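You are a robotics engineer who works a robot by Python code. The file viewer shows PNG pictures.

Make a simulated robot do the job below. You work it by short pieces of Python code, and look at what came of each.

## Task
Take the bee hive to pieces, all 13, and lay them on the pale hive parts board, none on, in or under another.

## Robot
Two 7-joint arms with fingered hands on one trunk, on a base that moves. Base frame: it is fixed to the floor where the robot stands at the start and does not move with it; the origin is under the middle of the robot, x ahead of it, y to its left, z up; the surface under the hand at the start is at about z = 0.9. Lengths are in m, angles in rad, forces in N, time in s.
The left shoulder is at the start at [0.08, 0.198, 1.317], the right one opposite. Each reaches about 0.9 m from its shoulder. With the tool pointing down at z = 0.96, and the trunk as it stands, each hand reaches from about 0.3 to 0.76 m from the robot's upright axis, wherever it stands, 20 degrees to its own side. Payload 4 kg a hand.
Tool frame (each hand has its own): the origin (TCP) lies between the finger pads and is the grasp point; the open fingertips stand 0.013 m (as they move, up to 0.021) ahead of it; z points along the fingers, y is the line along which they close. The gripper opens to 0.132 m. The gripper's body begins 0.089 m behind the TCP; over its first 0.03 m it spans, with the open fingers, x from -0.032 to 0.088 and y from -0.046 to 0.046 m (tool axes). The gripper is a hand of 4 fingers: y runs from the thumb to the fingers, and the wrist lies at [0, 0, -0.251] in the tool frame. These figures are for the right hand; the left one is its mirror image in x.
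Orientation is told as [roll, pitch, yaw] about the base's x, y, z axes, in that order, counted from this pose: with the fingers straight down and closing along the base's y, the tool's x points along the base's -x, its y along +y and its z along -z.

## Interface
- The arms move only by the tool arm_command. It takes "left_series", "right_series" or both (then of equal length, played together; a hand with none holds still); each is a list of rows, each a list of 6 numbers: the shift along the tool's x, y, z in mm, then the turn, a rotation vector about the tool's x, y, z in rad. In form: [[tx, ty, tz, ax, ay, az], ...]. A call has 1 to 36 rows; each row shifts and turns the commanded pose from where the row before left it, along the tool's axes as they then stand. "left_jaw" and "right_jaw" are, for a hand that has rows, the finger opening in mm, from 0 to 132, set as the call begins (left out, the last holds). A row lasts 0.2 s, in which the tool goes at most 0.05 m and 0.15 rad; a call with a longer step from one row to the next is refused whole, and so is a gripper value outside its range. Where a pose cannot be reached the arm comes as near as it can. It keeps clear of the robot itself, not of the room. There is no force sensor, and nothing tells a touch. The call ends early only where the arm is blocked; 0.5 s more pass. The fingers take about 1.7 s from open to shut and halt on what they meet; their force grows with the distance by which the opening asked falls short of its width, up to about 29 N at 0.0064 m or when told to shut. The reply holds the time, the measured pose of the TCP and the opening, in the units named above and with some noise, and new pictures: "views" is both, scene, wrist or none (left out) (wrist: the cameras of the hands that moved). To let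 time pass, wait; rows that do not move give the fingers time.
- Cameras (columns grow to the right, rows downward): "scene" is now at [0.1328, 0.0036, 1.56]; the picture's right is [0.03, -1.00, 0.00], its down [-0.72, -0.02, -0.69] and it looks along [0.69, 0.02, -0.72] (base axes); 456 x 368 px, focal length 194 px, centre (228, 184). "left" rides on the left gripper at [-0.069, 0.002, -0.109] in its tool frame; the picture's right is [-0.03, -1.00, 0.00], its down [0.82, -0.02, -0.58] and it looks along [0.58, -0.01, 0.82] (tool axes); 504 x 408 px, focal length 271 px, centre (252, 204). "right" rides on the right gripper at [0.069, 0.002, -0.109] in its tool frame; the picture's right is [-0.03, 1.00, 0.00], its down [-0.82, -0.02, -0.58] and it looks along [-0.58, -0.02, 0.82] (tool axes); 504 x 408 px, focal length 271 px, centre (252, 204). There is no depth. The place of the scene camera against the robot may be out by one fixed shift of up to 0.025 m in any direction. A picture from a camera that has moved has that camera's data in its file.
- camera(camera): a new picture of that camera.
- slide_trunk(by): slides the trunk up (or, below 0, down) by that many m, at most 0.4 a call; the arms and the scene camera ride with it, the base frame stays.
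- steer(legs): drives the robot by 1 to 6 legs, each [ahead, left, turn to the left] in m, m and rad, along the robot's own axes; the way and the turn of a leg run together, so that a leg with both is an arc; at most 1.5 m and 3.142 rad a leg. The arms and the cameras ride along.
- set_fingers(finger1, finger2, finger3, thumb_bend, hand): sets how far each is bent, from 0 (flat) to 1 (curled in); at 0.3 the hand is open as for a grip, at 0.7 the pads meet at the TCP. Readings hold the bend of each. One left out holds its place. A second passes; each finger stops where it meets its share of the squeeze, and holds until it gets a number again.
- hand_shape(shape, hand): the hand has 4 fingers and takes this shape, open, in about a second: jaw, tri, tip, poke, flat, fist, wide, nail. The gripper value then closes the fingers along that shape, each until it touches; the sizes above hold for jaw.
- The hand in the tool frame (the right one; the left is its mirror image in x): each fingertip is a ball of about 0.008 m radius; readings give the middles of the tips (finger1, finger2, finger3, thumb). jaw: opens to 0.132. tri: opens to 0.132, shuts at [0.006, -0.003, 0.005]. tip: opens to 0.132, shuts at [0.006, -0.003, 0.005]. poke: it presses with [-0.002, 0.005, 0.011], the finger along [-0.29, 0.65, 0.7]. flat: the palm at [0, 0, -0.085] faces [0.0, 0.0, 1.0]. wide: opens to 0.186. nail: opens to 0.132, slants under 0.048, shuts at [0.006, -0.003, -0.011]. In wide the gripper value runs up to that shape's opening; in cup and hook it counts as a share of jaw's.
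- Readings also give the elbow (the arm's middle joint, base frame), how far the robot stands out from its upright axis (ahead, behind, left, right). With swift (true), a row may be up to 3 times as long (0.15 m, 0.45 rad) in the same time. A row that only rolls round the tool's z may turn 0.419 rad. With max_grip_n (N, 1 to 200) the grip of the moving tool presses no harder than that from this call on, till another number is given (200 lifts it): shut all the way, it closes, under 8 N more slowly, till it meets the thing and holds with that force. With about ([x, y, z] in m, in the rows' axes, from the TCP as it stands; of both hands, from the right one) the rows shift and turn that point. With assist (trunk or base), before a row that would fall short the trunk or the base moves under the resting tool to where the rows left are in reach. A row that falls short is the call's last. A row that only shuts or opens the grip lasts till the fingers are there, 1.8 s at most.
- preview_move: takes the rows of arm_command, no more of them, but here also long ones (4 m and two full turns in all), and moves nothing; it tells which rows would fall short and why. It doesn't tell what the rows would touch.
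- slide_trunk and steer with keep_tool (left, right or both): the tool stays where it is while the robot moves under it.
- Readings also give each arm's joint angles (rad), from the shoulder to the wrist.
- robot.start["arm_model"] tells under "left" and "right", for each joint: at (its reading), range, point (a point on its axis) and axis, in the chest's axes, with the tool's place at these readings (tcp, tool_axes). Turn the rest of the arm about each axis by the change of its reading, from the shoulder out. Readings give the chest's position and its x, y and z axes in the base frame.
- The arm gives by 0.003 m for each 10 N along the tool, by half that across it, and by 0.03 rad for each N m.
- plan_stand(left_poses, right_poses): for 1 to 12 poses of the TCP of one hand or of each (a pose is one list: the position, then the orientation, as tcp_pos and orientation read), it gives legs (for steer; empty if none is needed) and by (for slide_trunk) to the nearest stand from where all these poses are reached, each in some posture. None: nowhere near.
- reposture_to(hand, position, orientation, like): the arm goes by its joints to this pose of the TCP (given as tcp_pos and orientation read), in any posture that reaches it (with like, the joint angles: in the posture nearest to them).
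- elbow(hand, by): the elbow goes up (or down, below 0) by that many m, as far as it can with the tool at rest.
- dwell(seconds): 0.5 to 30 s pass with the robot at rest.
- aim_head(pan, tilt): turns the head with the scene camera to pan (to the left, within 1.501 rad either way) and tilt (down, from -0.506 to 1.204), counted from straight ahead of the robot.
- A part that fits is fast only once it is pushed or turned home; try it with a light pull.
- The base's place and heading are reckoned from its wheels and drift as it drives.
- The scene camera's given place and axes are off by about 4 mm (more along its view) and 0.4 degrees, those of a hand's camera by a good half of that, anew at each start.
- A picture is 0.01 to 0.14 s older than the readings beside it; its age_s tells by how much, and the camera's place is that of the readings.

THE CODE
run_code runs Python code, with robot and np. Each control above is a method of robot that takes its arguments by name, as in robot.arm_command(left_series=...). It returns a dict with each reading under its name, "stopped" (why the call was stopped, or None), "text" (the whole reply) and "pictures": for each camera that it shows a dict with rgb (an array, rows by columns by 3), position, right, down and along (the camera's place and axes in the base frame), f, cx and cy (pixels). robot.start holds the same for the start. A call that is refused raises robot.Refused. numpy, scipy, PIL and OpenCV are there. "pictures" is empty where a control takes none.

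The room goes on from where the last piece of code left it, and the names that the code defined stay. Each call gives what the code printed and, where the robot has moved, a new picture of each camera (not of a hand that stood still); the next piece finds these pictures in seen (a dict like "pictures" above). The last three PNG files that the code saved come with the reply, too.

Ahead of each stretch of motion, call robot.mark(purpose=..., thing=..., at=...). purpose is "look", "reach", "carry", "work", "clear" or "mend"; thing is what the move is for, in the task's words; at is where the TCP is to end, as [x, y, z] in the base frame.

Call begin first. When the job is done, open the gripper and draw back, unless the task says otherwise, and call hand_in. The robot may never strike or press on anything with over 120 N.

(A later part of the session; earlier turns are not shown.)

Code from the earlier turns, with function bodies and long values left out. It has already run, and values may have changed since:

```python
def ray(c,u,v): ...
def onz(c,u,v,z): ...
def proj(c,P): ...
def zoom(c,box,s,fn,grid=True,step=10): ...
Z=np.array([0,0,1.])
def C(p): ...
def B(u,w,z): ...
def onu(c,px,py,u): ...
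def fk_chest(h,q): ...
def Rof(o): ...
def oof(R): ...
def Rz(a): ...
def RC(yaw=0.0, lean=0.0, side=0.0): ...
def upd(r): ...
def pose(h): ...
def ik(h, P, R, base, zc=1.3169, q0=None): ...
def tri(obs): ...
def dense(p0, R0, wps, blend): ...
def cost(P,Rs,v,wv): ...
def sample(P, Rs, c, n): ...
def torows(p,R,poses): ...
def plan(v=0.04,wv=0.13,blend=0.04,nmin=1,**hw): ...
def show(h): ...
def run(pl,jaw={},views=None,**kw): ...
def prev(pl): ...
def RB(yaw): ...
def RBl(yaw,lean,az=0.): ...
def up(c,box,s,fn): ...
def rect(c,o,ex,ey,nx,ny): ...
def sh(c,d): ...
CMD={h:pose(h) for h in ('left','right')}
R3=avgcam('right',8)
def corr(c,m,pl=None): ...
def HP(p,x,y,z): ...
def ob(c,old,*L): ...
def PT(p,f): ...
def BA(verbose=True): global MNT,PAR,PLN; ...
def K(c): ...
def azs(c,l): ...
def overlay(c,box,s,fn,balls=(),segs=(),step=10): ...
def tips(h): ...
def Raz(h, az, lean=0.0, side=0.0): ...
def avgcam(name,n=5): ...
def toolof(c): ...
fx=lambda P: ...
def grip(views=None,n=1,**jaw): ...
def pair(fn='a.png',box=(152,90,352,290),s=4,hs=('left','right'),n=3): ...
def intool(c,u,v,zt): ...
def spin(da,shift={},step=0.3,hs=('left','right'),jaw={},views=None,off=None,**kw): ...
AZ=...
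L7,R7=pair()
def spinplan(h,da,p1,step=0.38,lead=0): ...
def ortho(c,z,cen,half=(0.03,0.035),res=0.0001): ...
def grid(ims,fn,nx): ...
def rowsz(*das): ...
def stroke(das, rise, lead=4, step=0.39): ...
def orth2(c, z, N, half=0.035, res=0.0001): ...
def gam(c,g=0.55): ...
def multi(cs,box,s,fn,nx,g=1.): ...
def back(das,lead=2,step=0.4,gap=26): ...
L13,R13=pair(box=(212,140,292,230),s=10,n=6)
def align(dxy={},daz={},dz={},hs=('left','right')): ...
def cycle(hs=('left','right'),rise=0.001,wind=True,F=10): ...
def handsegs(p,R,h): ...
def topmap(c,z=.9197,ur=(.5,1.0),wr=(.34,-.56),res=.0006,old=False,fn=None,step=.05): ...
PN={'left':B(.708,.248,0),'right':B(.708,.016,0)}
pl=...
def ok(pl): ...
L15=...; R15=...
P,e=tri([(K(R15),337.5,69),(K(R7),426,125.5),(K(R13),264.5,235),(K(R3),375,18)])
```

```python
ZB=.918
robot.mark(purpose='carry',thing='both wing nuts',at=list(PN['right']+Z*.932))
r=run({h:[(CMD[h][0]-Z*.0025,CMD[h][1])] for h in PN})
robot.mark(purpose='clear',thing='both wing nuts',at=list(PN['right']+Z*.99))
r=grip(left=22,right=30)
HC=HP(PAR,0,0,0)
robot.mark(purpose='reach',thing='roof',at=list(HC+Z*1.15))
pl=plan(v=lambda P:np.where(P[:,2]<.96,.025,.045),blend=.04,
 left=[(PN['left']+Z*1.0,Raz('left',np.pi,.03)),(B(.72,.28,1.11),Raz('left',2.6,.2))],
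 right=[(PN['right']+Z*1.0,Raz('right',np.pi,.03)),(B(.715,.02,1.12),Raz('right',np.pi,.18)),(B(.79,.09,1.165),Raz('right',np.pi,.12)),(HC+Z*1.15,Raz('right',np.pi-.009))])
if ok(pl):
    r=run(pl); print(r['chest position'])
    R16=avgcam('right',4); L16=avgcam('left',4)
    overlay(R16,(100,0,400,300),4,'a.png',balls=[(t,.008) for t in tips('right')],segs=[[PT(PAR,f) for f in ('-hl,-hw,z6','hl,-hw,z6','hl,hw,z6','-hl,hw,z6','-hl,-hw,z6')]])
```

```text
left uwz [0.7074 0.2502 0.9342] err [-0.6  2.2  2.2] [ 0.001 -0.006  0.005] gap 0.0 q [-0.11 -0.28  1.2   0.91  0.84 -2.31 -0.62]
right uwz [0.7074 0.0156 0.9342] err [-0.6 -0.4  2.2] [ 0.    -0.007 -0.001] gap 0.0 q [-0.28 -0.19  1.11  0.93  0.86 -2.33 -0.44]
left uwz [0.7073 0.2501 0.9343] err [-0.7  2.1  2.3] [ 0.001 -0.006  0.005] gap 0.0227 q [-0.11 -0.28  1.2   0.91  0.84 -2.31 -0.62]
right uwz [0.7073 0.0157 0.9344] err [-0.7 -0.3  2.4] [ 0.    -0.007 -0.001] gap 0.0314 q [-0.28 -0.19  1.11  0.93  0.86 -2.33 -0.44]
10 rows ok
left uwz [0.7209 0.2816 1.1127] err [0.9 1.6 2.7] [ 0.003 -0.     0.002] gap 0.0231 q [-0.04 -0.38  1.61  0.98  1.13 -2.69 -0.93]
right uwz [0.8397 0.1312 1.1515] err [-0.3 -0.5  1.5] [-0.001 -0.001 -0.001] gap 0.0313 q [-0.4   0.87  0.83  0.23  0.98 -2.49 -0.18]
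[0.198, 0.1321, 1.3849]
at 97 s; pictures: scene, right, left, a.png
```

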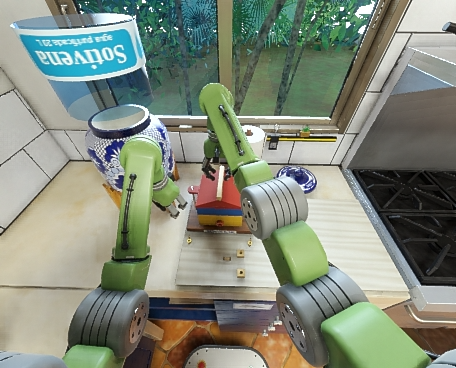

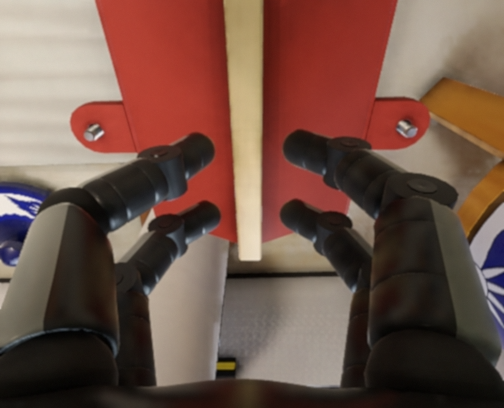

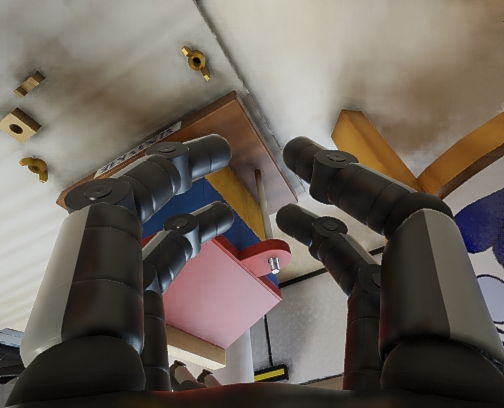

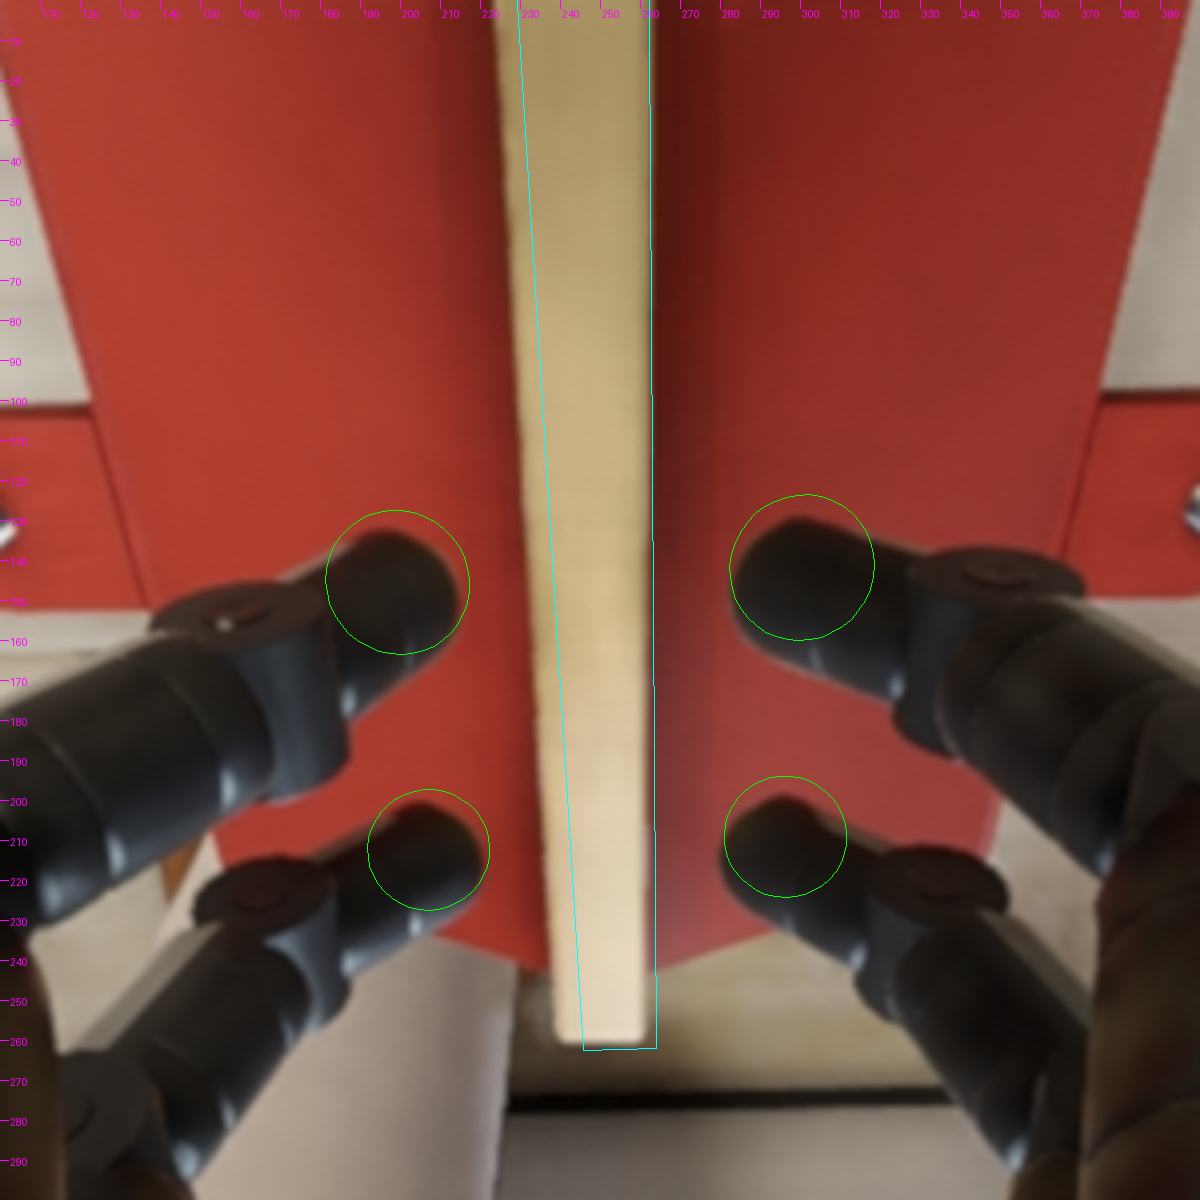

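```python
G=HC+B(-.001,-.0012,0)
robot.mark(purpose='reach',thing='roof',at=list(G+Z*1.1195))
r=run(plan(v=.018,right=[(G+Z*1.1195,Raz('right',np.pi-.009))]))
r=grip(right=0,max_grip_n=200); print(r['right_fingertips'])
robot.mark(purpose='carry',thing='roof',at=list(G+Z*1.16))
r=run({'right':[(G+Z*(1.1195+d),CMD['right'][1]) for d in (.003,.008,.015,.023,.032,.04)]}); print(r['right_fingertips'])
R17=avgcam('right',3); L17=avgcam('left',3); S17=avgcam('scene',4)
zoom(L17,(120,160,330,390),4,'a.png'); zoom(S17,(170,140,280,260),8,'b.png')
```

```text
right uwz [0.8362 0.1293 1.1216] err [-2.7 -1.2  2.1] [-0.001 -0.001 -0.001] gap 0.0313 q [-0.4   0.8   0.82  0.29  0.94 -2.44 -0.22]
right uwz [0.8375 0.129  1.1226] err [-1.4 -1.5  3.1] [-0.001  0.001 -0.001] gap 0.0134 q [-0.4   0.8   0.82  0.29  0.94 -2.44 -0.22]
[[0.0174, 0.0137, 0.004], [-0.0175, 0.0134, 0.0034], [-0.0176, -0.0123, 0.004], [0.0183, -0.0125, 0.0041]]
right uwz [0.838  0.1291 1.1627] err [-0.9 -1.4  3.2] [-0.001 -0.001 -0.001] gap 0.0134 q [-0.4   0.87  0.87  0.19  0.99 -2.51 -0.18]
[[0.0174, 0.0137, 0.004], [-0.0175, 0.0134, 0.0034], [-0.0176, -0.0123, 0.004], [0.0183, -0.0125, 0.0041]]
at 102 s; pictures: scene, right, a.png, b.png
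```

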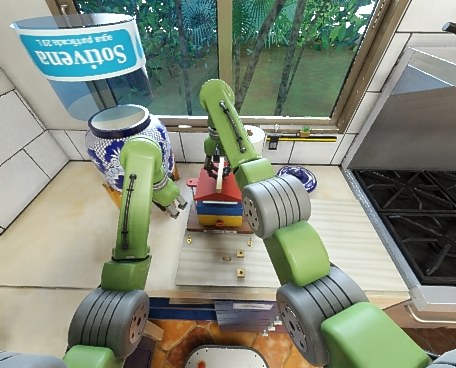

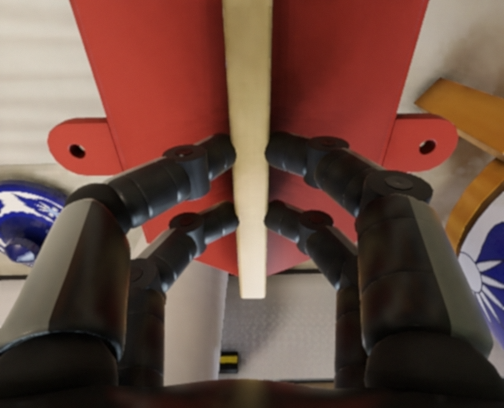

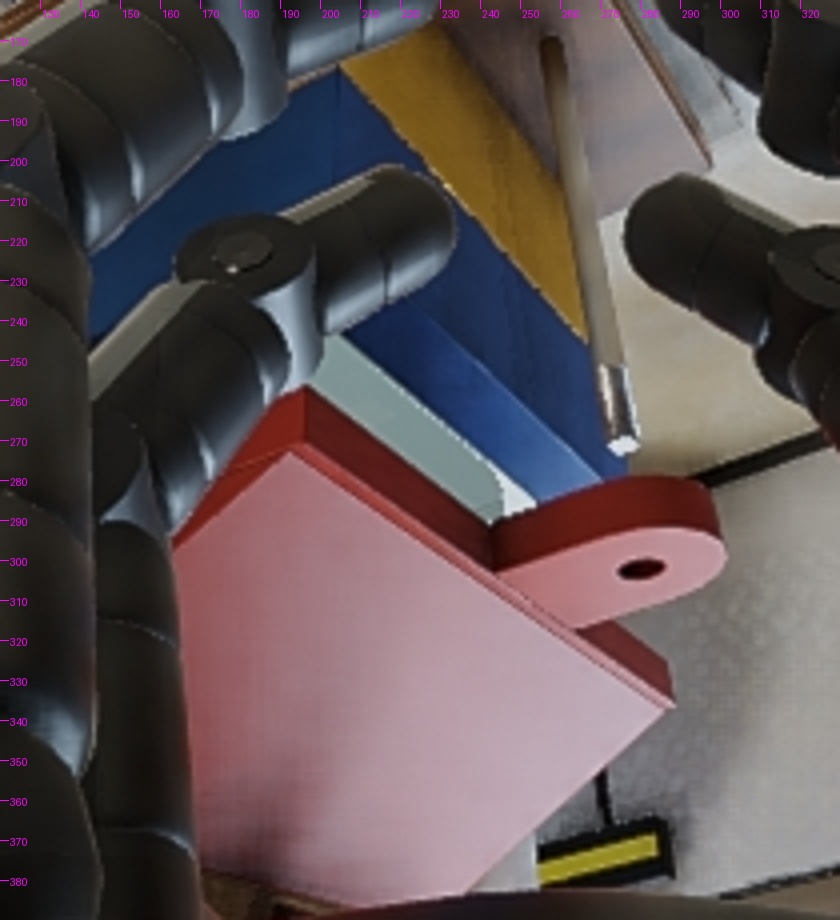

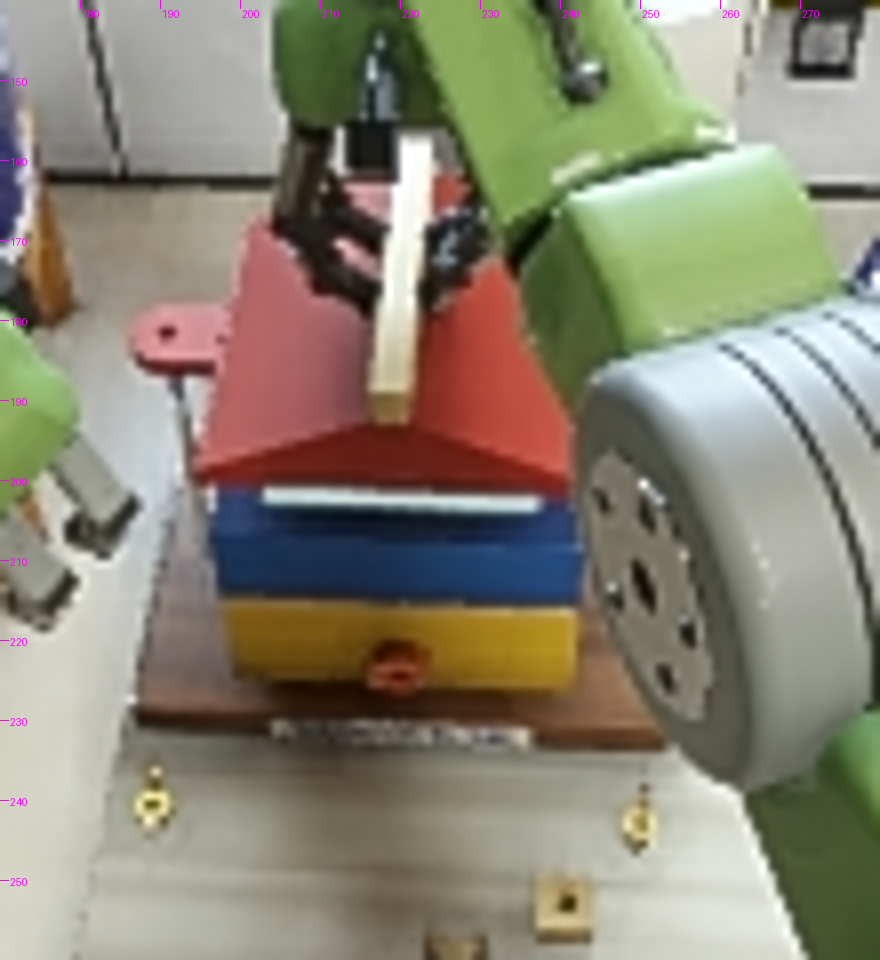

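```python
PR=B(.838,-.35,0)
robot.mark(purpose='carry',thing='roof',at=list(PR+Z*.976))
Rr=CMD['right'][1]
pl=plan(v=lambda P:np.where(P[:,2]<1.01,.015,.04),blend=.05,right=[(B(.838,.10,1.175),Rr),(B(.838,-.13,1.17),Rr),(PR+Z*1.06,Rr),(PR+Z*.982,Rr)])
if ok(pl):
    r=run(pl); print(r['chest position'],r['right_fingertips'])
    R18=avgcam('right',3); L18=avgcam('left',5); S18=avgcam('scene',6)
    zoom(L18,(100,140,330,390),4,'a.png'); zoom(S18,(175,160,275,260),10,'b.png')
```

```text
17 rows ok
right uwz [ 0.8388 -0.3517  0.986 ] err [ 0.8 -1.7  4. ] [ 0.001 -0.001 -0.001] gap 0.0135 q [ 0.43  0.79  0.43  0.48  0.71 -2.09 -1.29]
[0.1991, 0.1291, 1.3793] [[0.0174, 0.0137, 0.004], [-0.0175, 0.0134, 0.0034], [-0.0176, -0.0123, 0.004], [0.0183, -0.0125, 0.0041]]
at 106 s; pictures: scene, right, a.png, b.png
```

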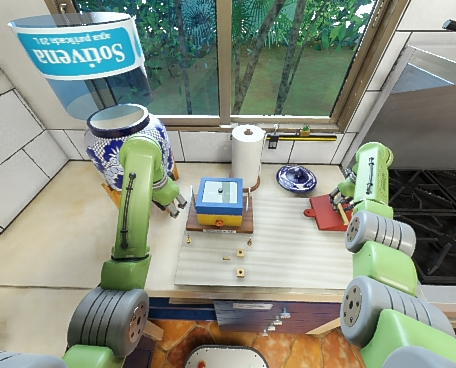

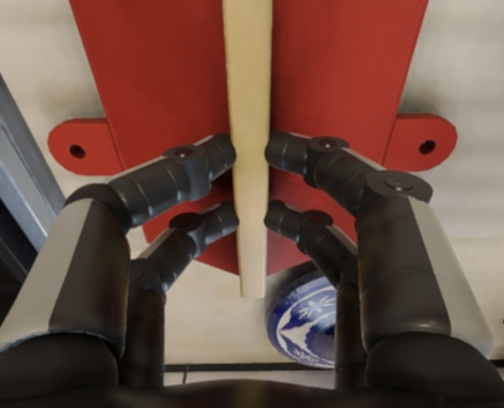

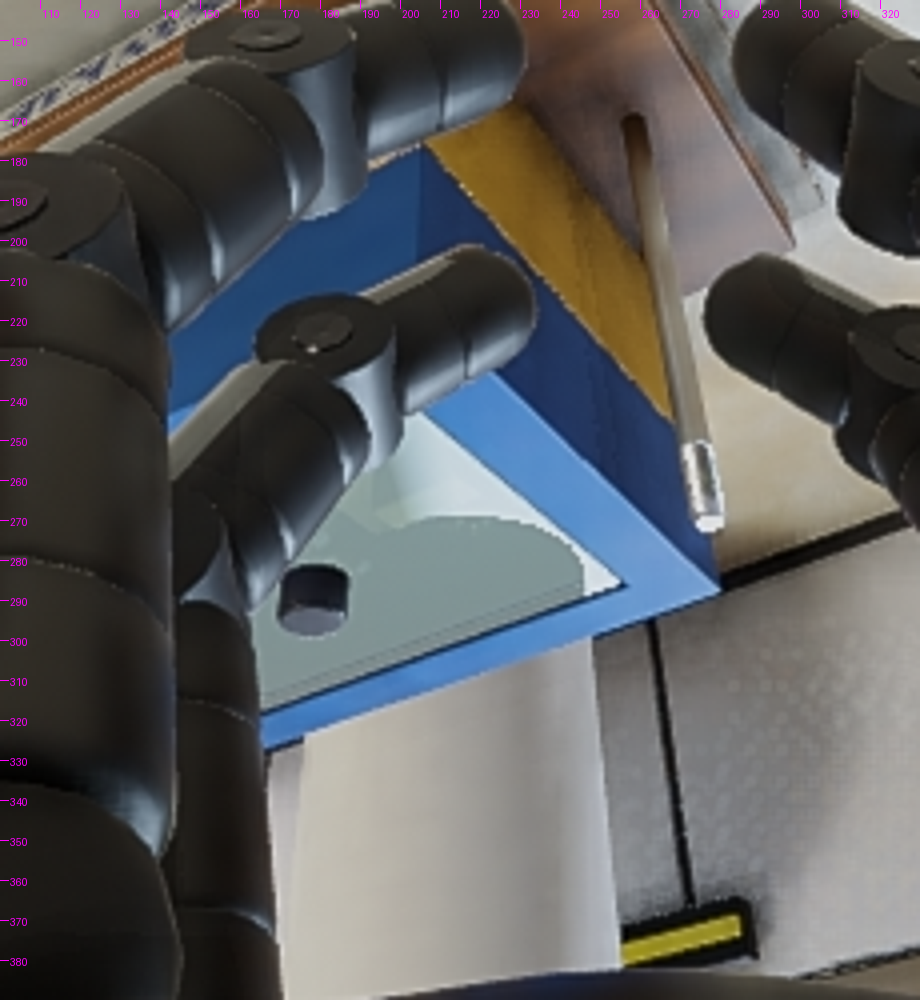

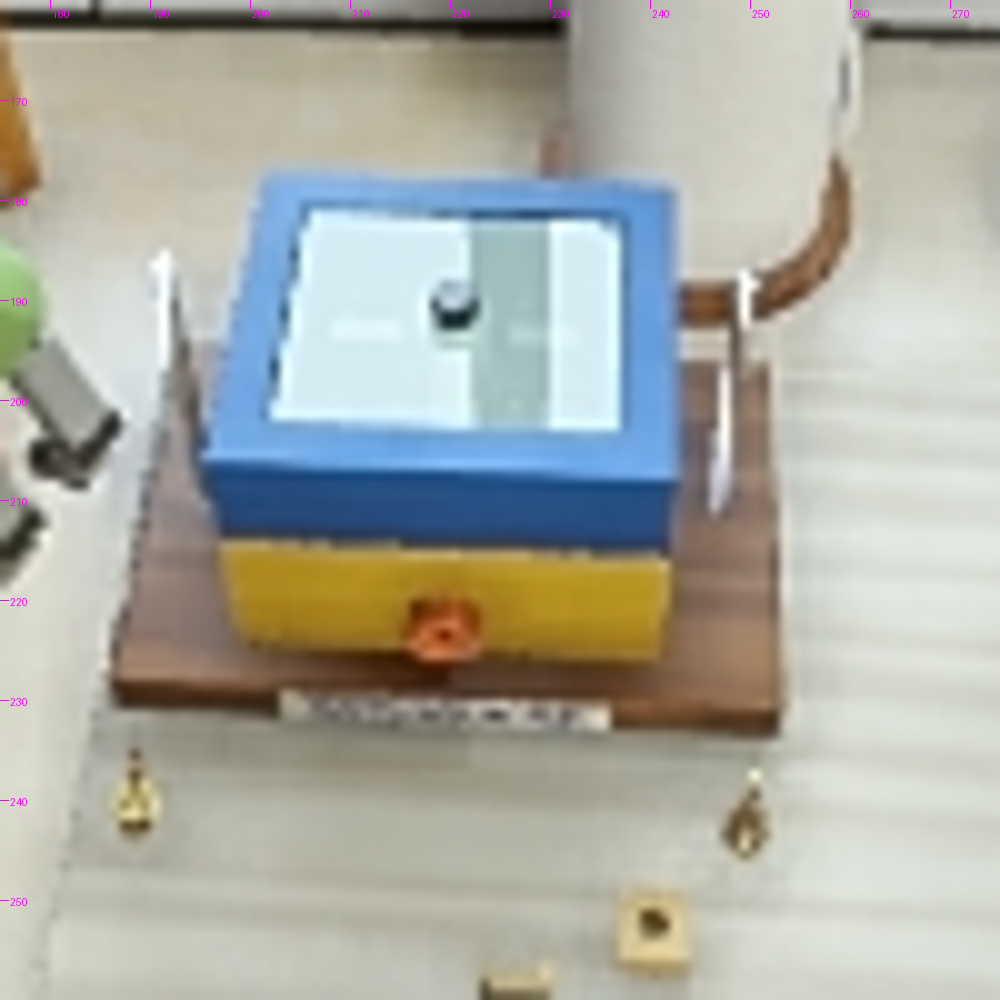

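```python
r=run({'right':[(PR+Z*z,Rr) for z in (.978,.9755,.974)]})
robot.mark(purpose='clear',thing='roof',at=list(PR+Z*1.03))
r=grip(right=40)
robot.mark(purpose='reach',thing='glass pane',at=list(HC+Z*1.11))
r=upd(robot.hand_shape(shape='tip',hand='left')); print(r['left_fingertips'],r['left_finger_gap'],r['left_bend'])
L19=avgcam('left',5); S19=avgcam('scene',4)
zoom(L19,(120,150,330,390),4,'a.png')
```

```text
right uwz [ 0.838  -0.3519  0.9767] err [ 0.  -1.9  2.7] [ 0.001 -0.001 -0.001] gap 0.0135 q [ 0.43  0.79  0.4   0.48  0.69 -2.06 -1.3 ]
right uwz [ 0.8379 -0.3522  0.9776] err [-0.1 -2.2  3.6] [ 0.001 -0.001 -0.001] gap 0.0404 q [ 0.43  0.79  0.4   0.48  0.7  -2.06 -1.3 ]
[[-0.0184, 0.0729, 0.0063], [0.0178, 0.0728, 0.0059], [0.0175, -0.0737, 0.006], [-0.0182, -0.0726, 0.0061]] 0.1266 [0.31, 0.31, 0.3, 0.32]
at 110 s; pictures: scene, right, left, a.png
```

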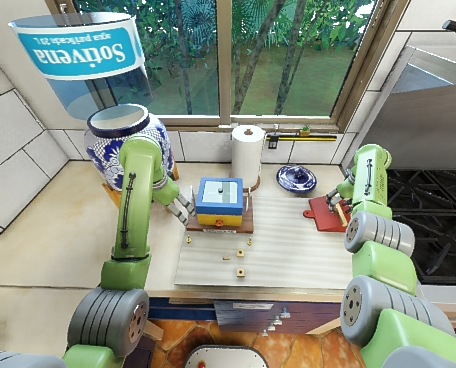

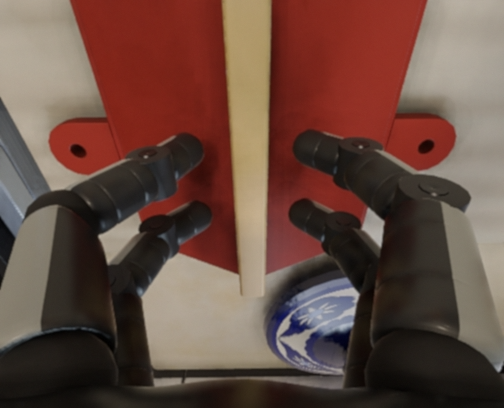

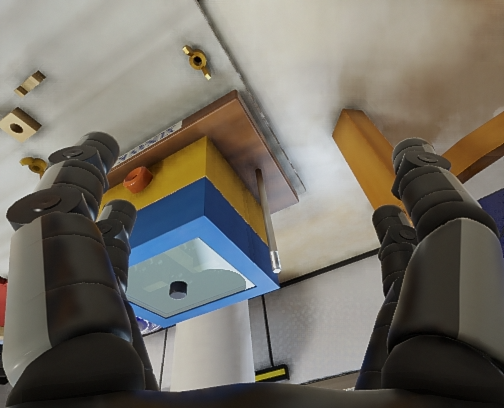

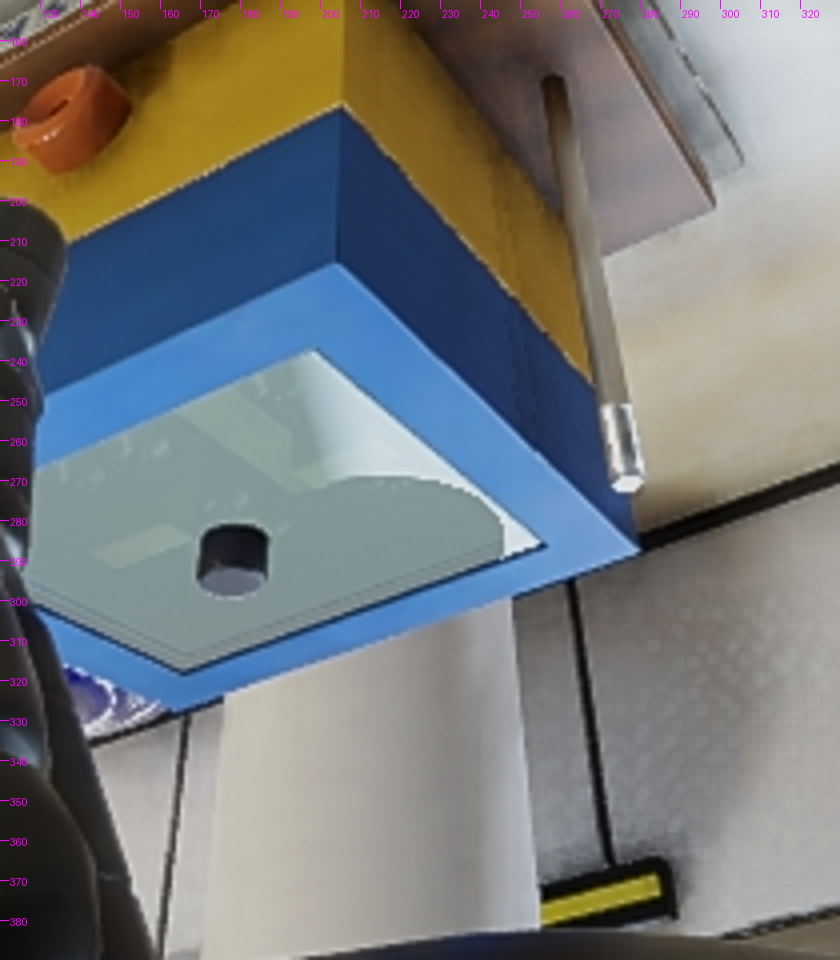

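```python
k=K(L19)
for n,px in dict(FL=(204.3,215.3),BL=(279.7,287.5),pFL=(198.5,237),pBL=(256,286.3),pBR=(166,317.5)).items(): print(n,C(onz(k,*px,1.062)).round(4))
P,e=tri([(k,178,295.3),(K(S18),220.3,189.6)]); print(C(P),e)
for z in (1.07,1.074,1.078): print(z,C(onz(k,178,295.3,z)).round(4), np.linalg.norm(onz(k,169.2,295,z)-onz(k,187,295,z)).round(4))
print(C(onz(k,178.7,284.5,1.06)),C(onz(k,178.7,284.5,1.062)))
for z in (1.08,1.084):print('rod',C(onz(k,276.7,271,z)))
```

```text
FL [0.7671 0.2189 1.062 ]
BL [0.9161 0.2146 1.062 ]
pFL [0.7862 0.1986 1.062 ]
pBL [0.8952 0.1947 1.062 ]
pBR [0.8893 0.0692 1.062 ]
[0.84086646 0.13043317 1.0713515 ] [array([-0.1, -0.2]), array([-0. , -0.1])]
1.07 [0.8432 0.1285 1.07  ] 0.018
1.074 [0.8374 0.1339 1.074 ] 0.0175
1.078 [0.8315 0.1393 1.078 ] 0.017
[0.83981892 0.13120255 1.06      ] [0.83715169 0.13368469 1.062     ]
rod [0.85157229 0.23861156 1.08      ]
rod [0.84504958 0.24102198 1.084     ]
at 110 s; pictures: none, as the robot has not moved
```

```python
KN=B(.840,.131,0)
robot.mark(purpose='reach',thing='glass pane',at=list(KN+Z*1.105))
pl=plan(v=.04,blend=.03,
 left=[(B(.78,.20,1.135),Raz('left',2.9,.12)),(KN+B(.006,0,1.105),Raz('left',np.pi))],
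 right=[(PR+Z*1.04,Rr),(B(.78,-.22,1.10),Raz('right',3.5,.1)),(B(.745,-.10,1.10),Raz('right',3.9,.15,.1))])
if ok(pl):
    r=run(pl,jaw=dict(left=34)); print(r['left_fingertips'],r['left_bend'])
    L20=avgcam('left',4); R20=avgcam('right',4)
    overlay(L20,(130,60,380,280),5,'a.png',balls=[(t,.008) for t in tips('left')]+[(KN+Z*1.072,.0087)])
```

```text
10 rows ok
left uwz [0.8458 0.1329 1.108 ] err [-0.2  1.9  3. ] [ 0.005 -0.003  0.002] gap 0.034 q [-0.29  0.66  0.91  0.33  0.92 -2.42 -0.36]
right uwz [ 0.7437 -0.1013  1.1014] err [-1.3 -1.3  1.4] [0.004 0.002 0.003] gap 0.0403 q [ 0.06 -0.22  1.49  0.87  1.22 -2.63 -1.24]
[[-0.0183, 0.0246, 0.0046], [0.0184, 0.0253, 0.0047], [0.0173, -0.0252, 0.0053], [-0.0186, -0.0251, 0.0058]] [0.6, 0.6, 0.6, 0.59]
at 113 s; pictures: scene, right, left, a.png
```

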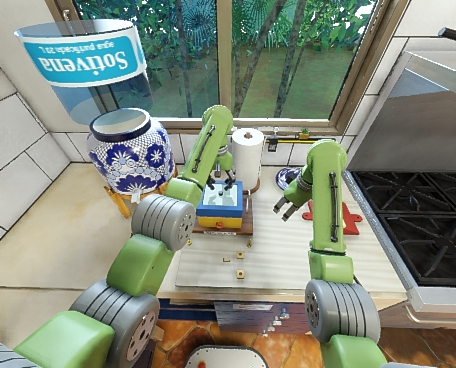

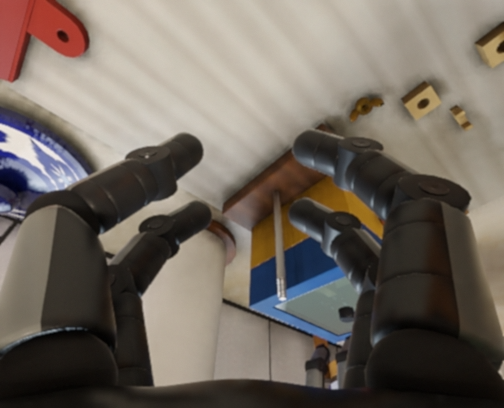

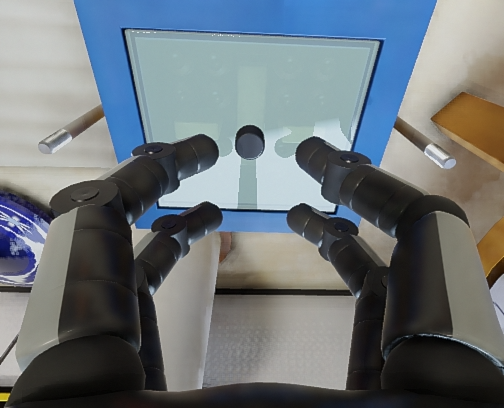

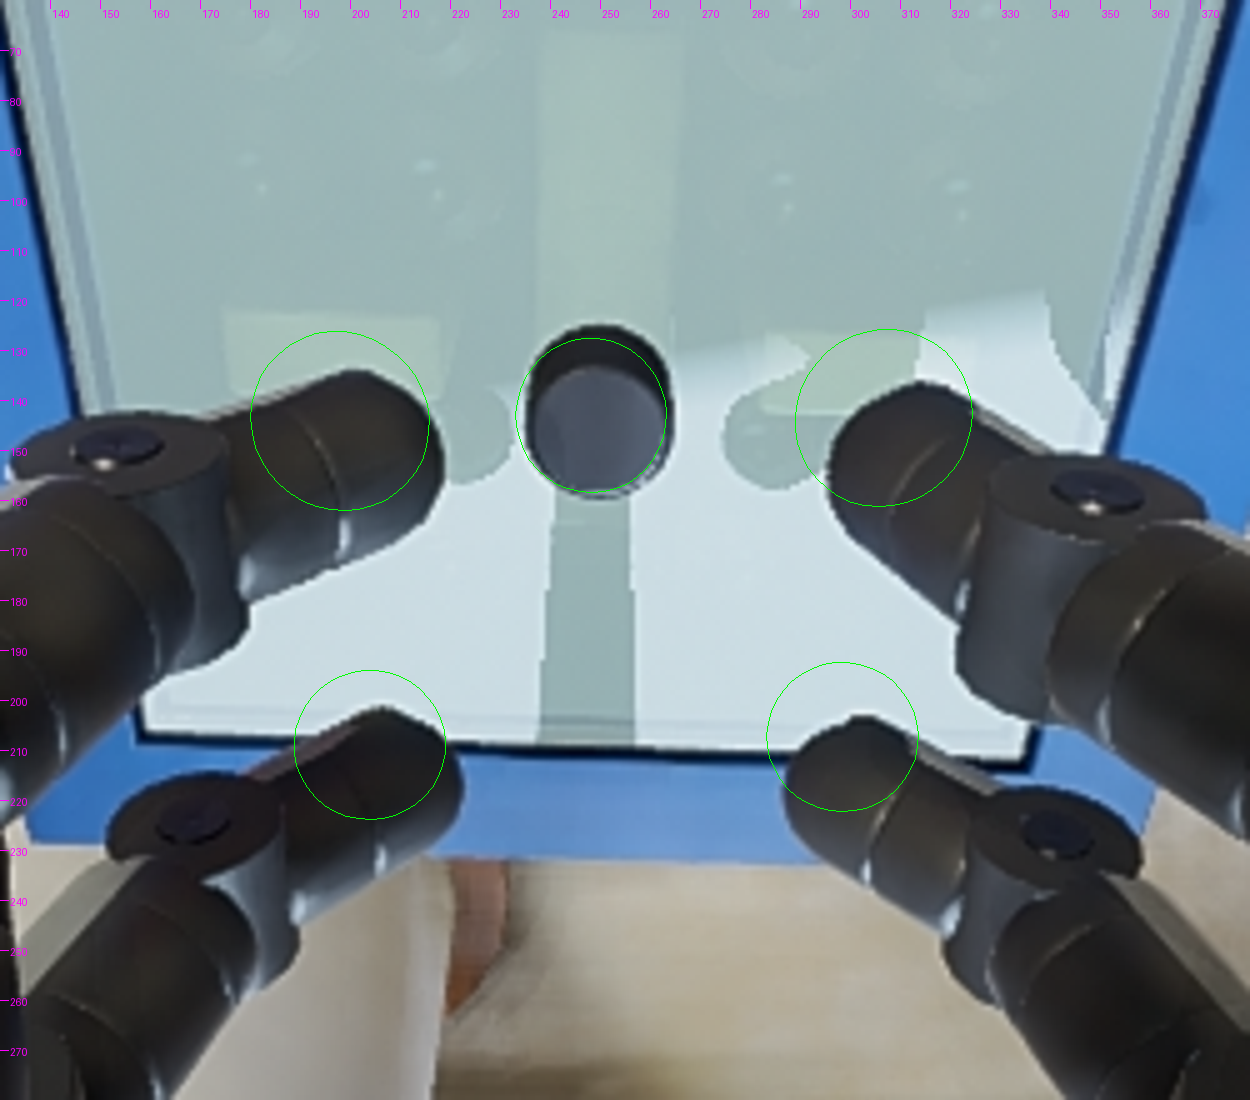

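```python
def aim(h,c,px,zw,tgt,zoff=.0025):
    # commanded xy that brings the thing seen at px (height zw) to tgt=(x,y) in the tool frame
    p,R=CMD[h]; t=intool(c,*px,(p[2]+zoff)-zw); d=R@np.array([t[0]-tgt[0],t[1]-tgt[1],0]); q=p+d; q[2]=0
    print('in tool',(t*1000).round(1),'-> cmd',C(q).round(4)); return q
G=aim('left',L20,(249.6,146),1.072,(-.018,-.001))
Rl=CMD['left'][1]
robot.mark(purpose='reach',thing='glass pane',at=list(G+Z*1.07))
r=run(plan(v=.016,blend=.01,left=[(G+Z*1.088,Rl),(G+Z*1.0698,Rl)]))
La=avgcam('left',3)
r=grip(left=0,max_grip_n=20); print(r['left_fingertips'])
Lb=avgcam('left',3)
multi([La,Lb],(182,100,322,240),6,'a.png',2,g=.8)
```

```text
in tool [-7.6  2.2 35.5] -> cmd [0.8564 0.1278 0.    ]
left uwz [0.8566 0.1297 1.0729] err [0.3 2.  3.1] [ 0.004 -0.001  0.002] gap 0.034 q [-0.29  0.7   0.76  0.37  0.84 -2.3  -0.44]
left uwz [0.8566 0.1294 1.0728] err [0.2 1.7 3. ] [ 0.004 -0.001  0.002] gap 0.0107 q [-0.29  0.7   0.76  0.37  0.84 -2.3  -0.44]
[[-0.0175, 0.0156, 0.005], [0.0182, 0.0082, 0.0052], [0.0186, -0.0089, 0.0053], [-0.0176, -0.0166, 0.0056]]
at 116 s; pictures: scene, left, a.png
```

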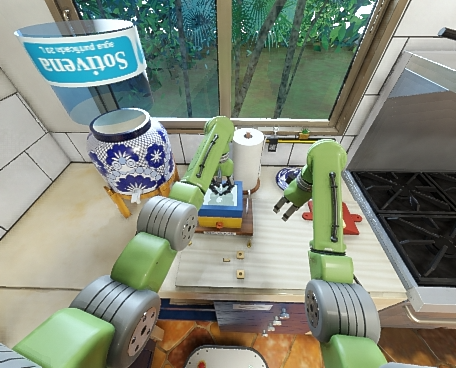

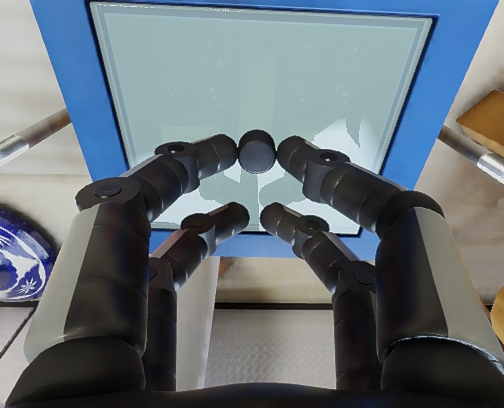

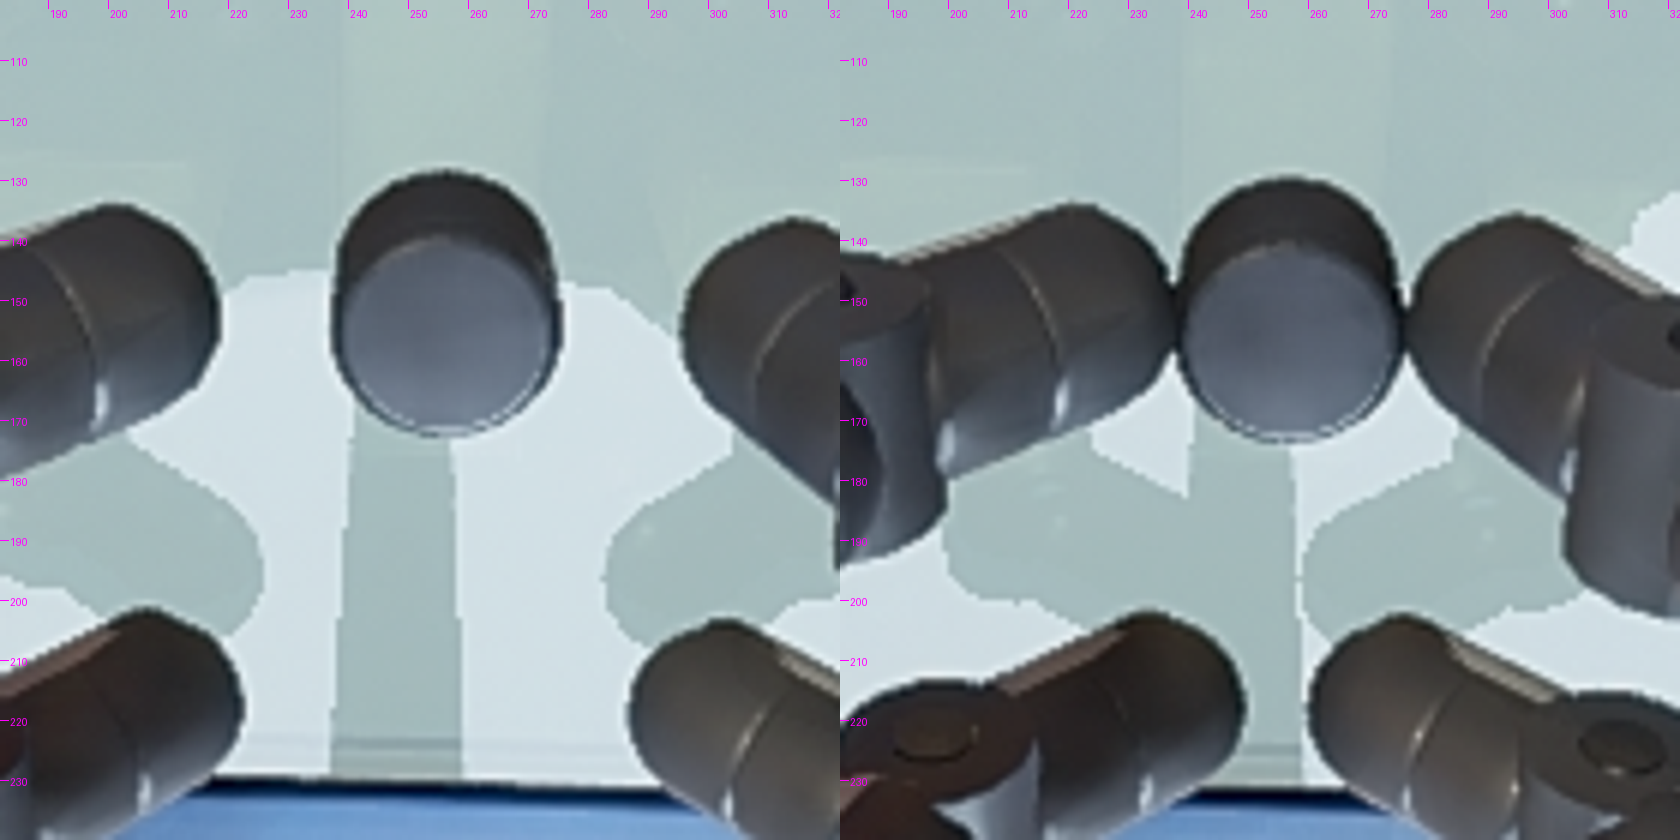

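```python
robot.mark(purpose='carry',thing='glass pane',at=list(G+Z*1.11))
r=run({'left':[(G+Z*(1.0698+d),Rl) for d in (0,.002,.006,.012,.02,.028,.036,.042)]}); print(r['left_fingertips'])
Lb=avgcam('left',3); Rb=avgcam('right',3)
zoom(Rb,(230,230,400,390),5,'a.png')
```

```text
left uwz [0.8578 0.1299 1.1128] err [1.4 2.2 1. ] [ 0.006 -0.001  0.002] gap 0.0095 q [-0.29  0.74  0.84  0.3   0.9  -2.39 -0.38]
[[-0.0179, 0.0145, 0.0041], [0.0182, 0.005, 0.0041], [0.0178, -0.0049, 0.004], [-0.0171, -0.0128, 0.0039]]
at 118 s; pictures: scene, left, a.png
```

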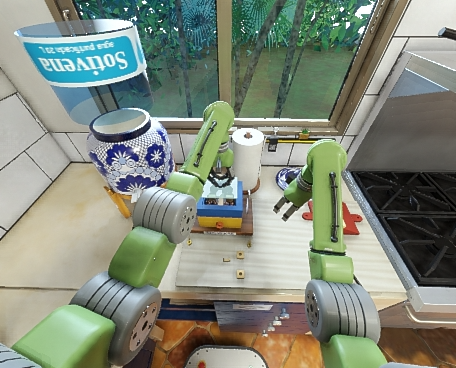

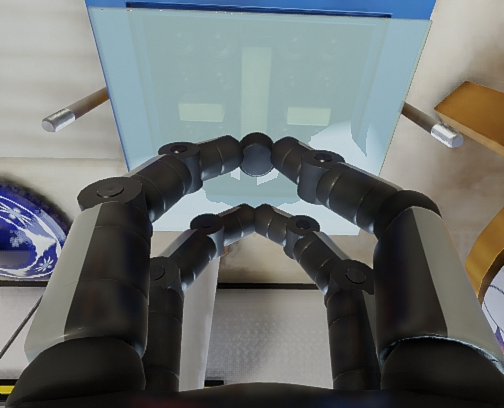

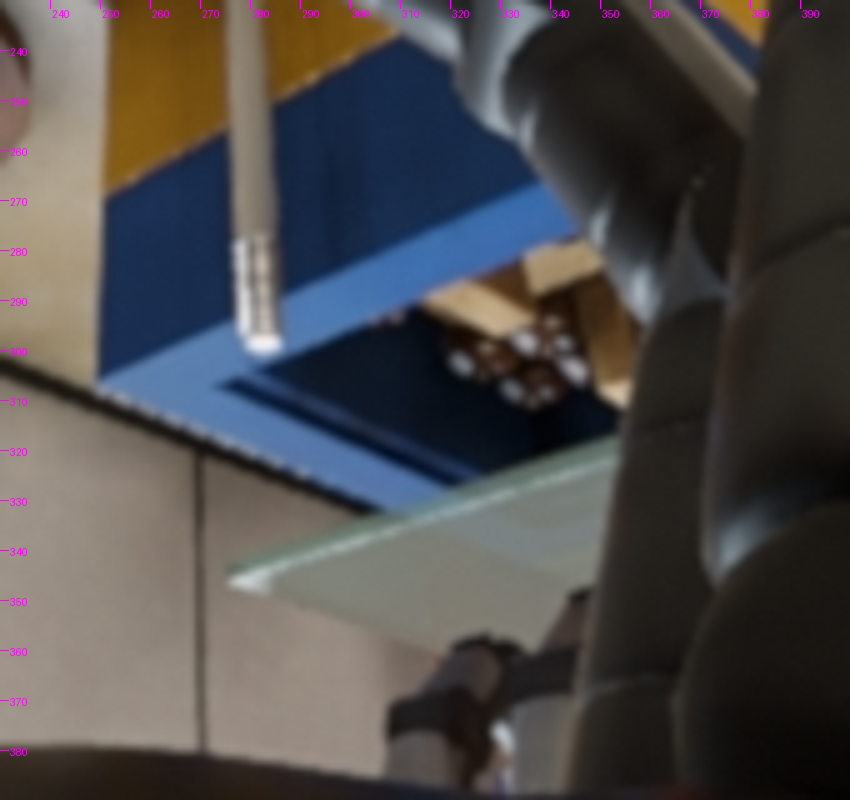

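```python
PP=B(.632,.194,0)
robot.mark(purpose='carry',thing='glass pane',at=list(PP+Z*.931))
pl=plan(v=lambda P:np.where(P[:,2]<.965,.012,.032),blend=.04,left=[(B(.70,.175,1.108),Raz('left',np.pi,.12)),(PP+Z*1.02,Raz('left',np.pi,.03)),(PP+Z*.96,Rl),(PP+Z*.9315,Rl)])
if ok(pl):
    r=run(pl); print(r['left_fingertips'])
    S21=avgcam('scene',6); R21=avgcam('right',4); L21=avgcam('left',3)
    zoom(S21,(175,160,275,300),9,'a.png'); zoom(gam(R21,.7),(230,230,400,390),5,'b.png')
```

```text
14 rows ok
left uwz [0.6329 0.1979 0.9345] err [0.9 3.9 3. ] [ 0.003 -0.004  0.002] gap 0.0095 q [-0.28 -0.56  1.25  1.17  0.89 -2.37 -0.4 ]
[[-0.0177, 0.0127, 0.0044], [0.0182, 0.005, 0.0041], [0.0178, -0.0049, 0.004], [-0.0171, -0.0128, 0.0039]]
at 121 s; pictures: scene, left, a.png, b.png
```

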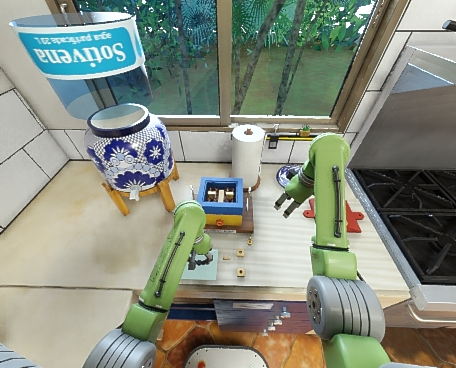

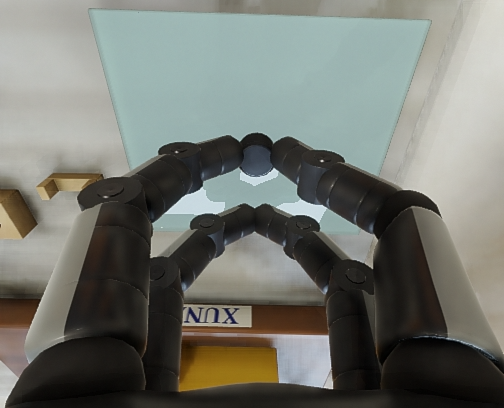

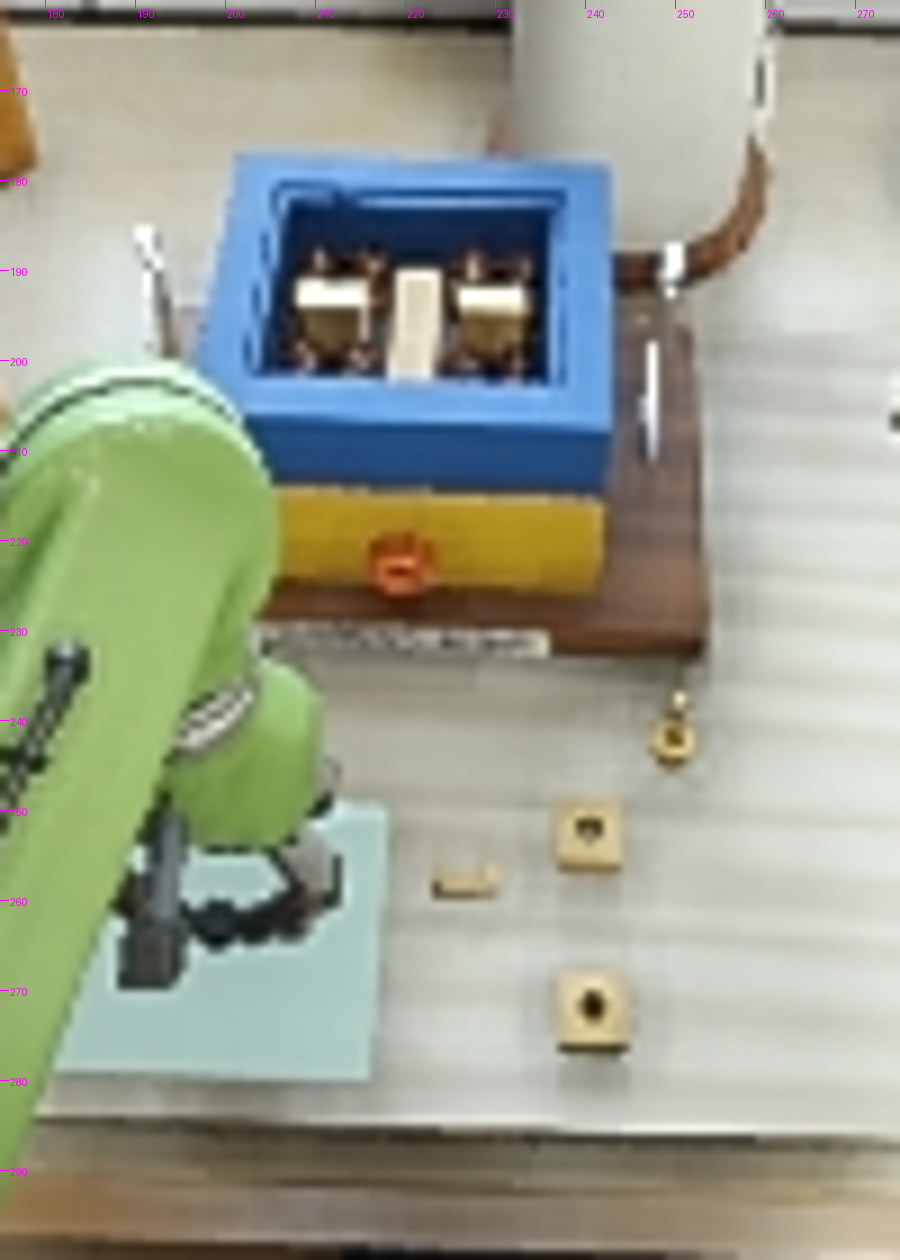

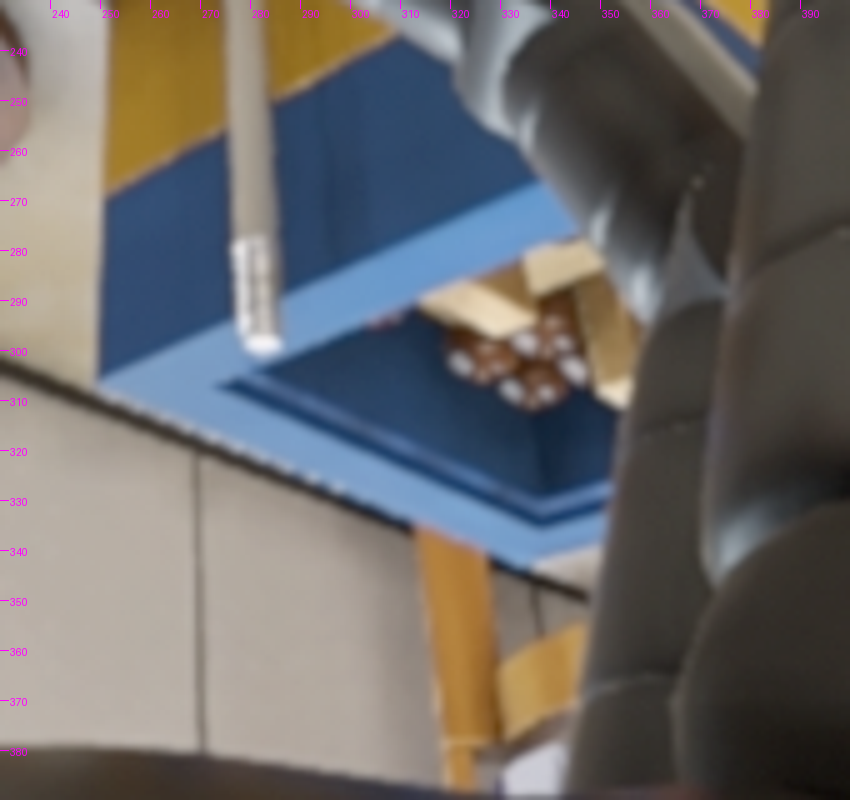

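```python
r=run({'left':[(PP+Z*.930,Rl)]})
robot.mark(purpose='clear',thing='glass pane',at=list(PP+Z*1.0))
r=grip(left=34)
robot.mark(purpose='reach',thing='honey pot trays',at=list(B(.84,.116,1.115)))
pl=plan(v=.04,blend=.03,
 left=[(PP+Z*1.0,Raz('left',np.pi,.03)),(B(.70,.29,1.09),Raz('left',2.5,.2))],
 right=[(B(.80,.0,1.14),Raz('right',4.3,.08,.05)),(B(.84,.116,1.118),Raz('right',1.5*np.pi-.009))])
if ok(pl):
    r=run(pl)
    R22=avgcam('right',5); L22=avgcam('left',4)
    zoom(gam(R22,.65),(110,20,390,280),5,'a.png'); zoom(gam(L22,.65),(110,200,330,390),5,'b.png')
```

```text
left uwz [0.6316 0.1977 0.9325] err [-0.4  3.7  2.5] [ 0.003 -0.004  0.002] gap 0.0095 q [-0.28 -0.55  1.25  1.17  0.88 -2.37 -0.4 ]
left uwz [0.6321 0.1964 0.9325] err [0.1 2.4 2.5] [ 0.003 -0.004  0.002] gap 0.0338 q [-0.28 -0.55  1.25  1.17  0.88 -2.37 -0.4 ]
8 rows ok
left uwz [0.6998 0.294  1.0911] err [-0.2  4.   1.1] [ 0.003 -0.006  0.003] gap 0.034 q [-0.01 -0.43  1.43  1.25  1.19 -2.76 -1.01]
right uwz [0.8389 0.1147 1.1217] err [-1.1 -1.3  3.7] [ 0.001 -0.006  0.003] gap 0.0403 q [-0.38  0.74  0.82  0.35  0.95 -2.46 -1.81]
at 126 s; pictures: scene, right, left, a.png, b.png
```

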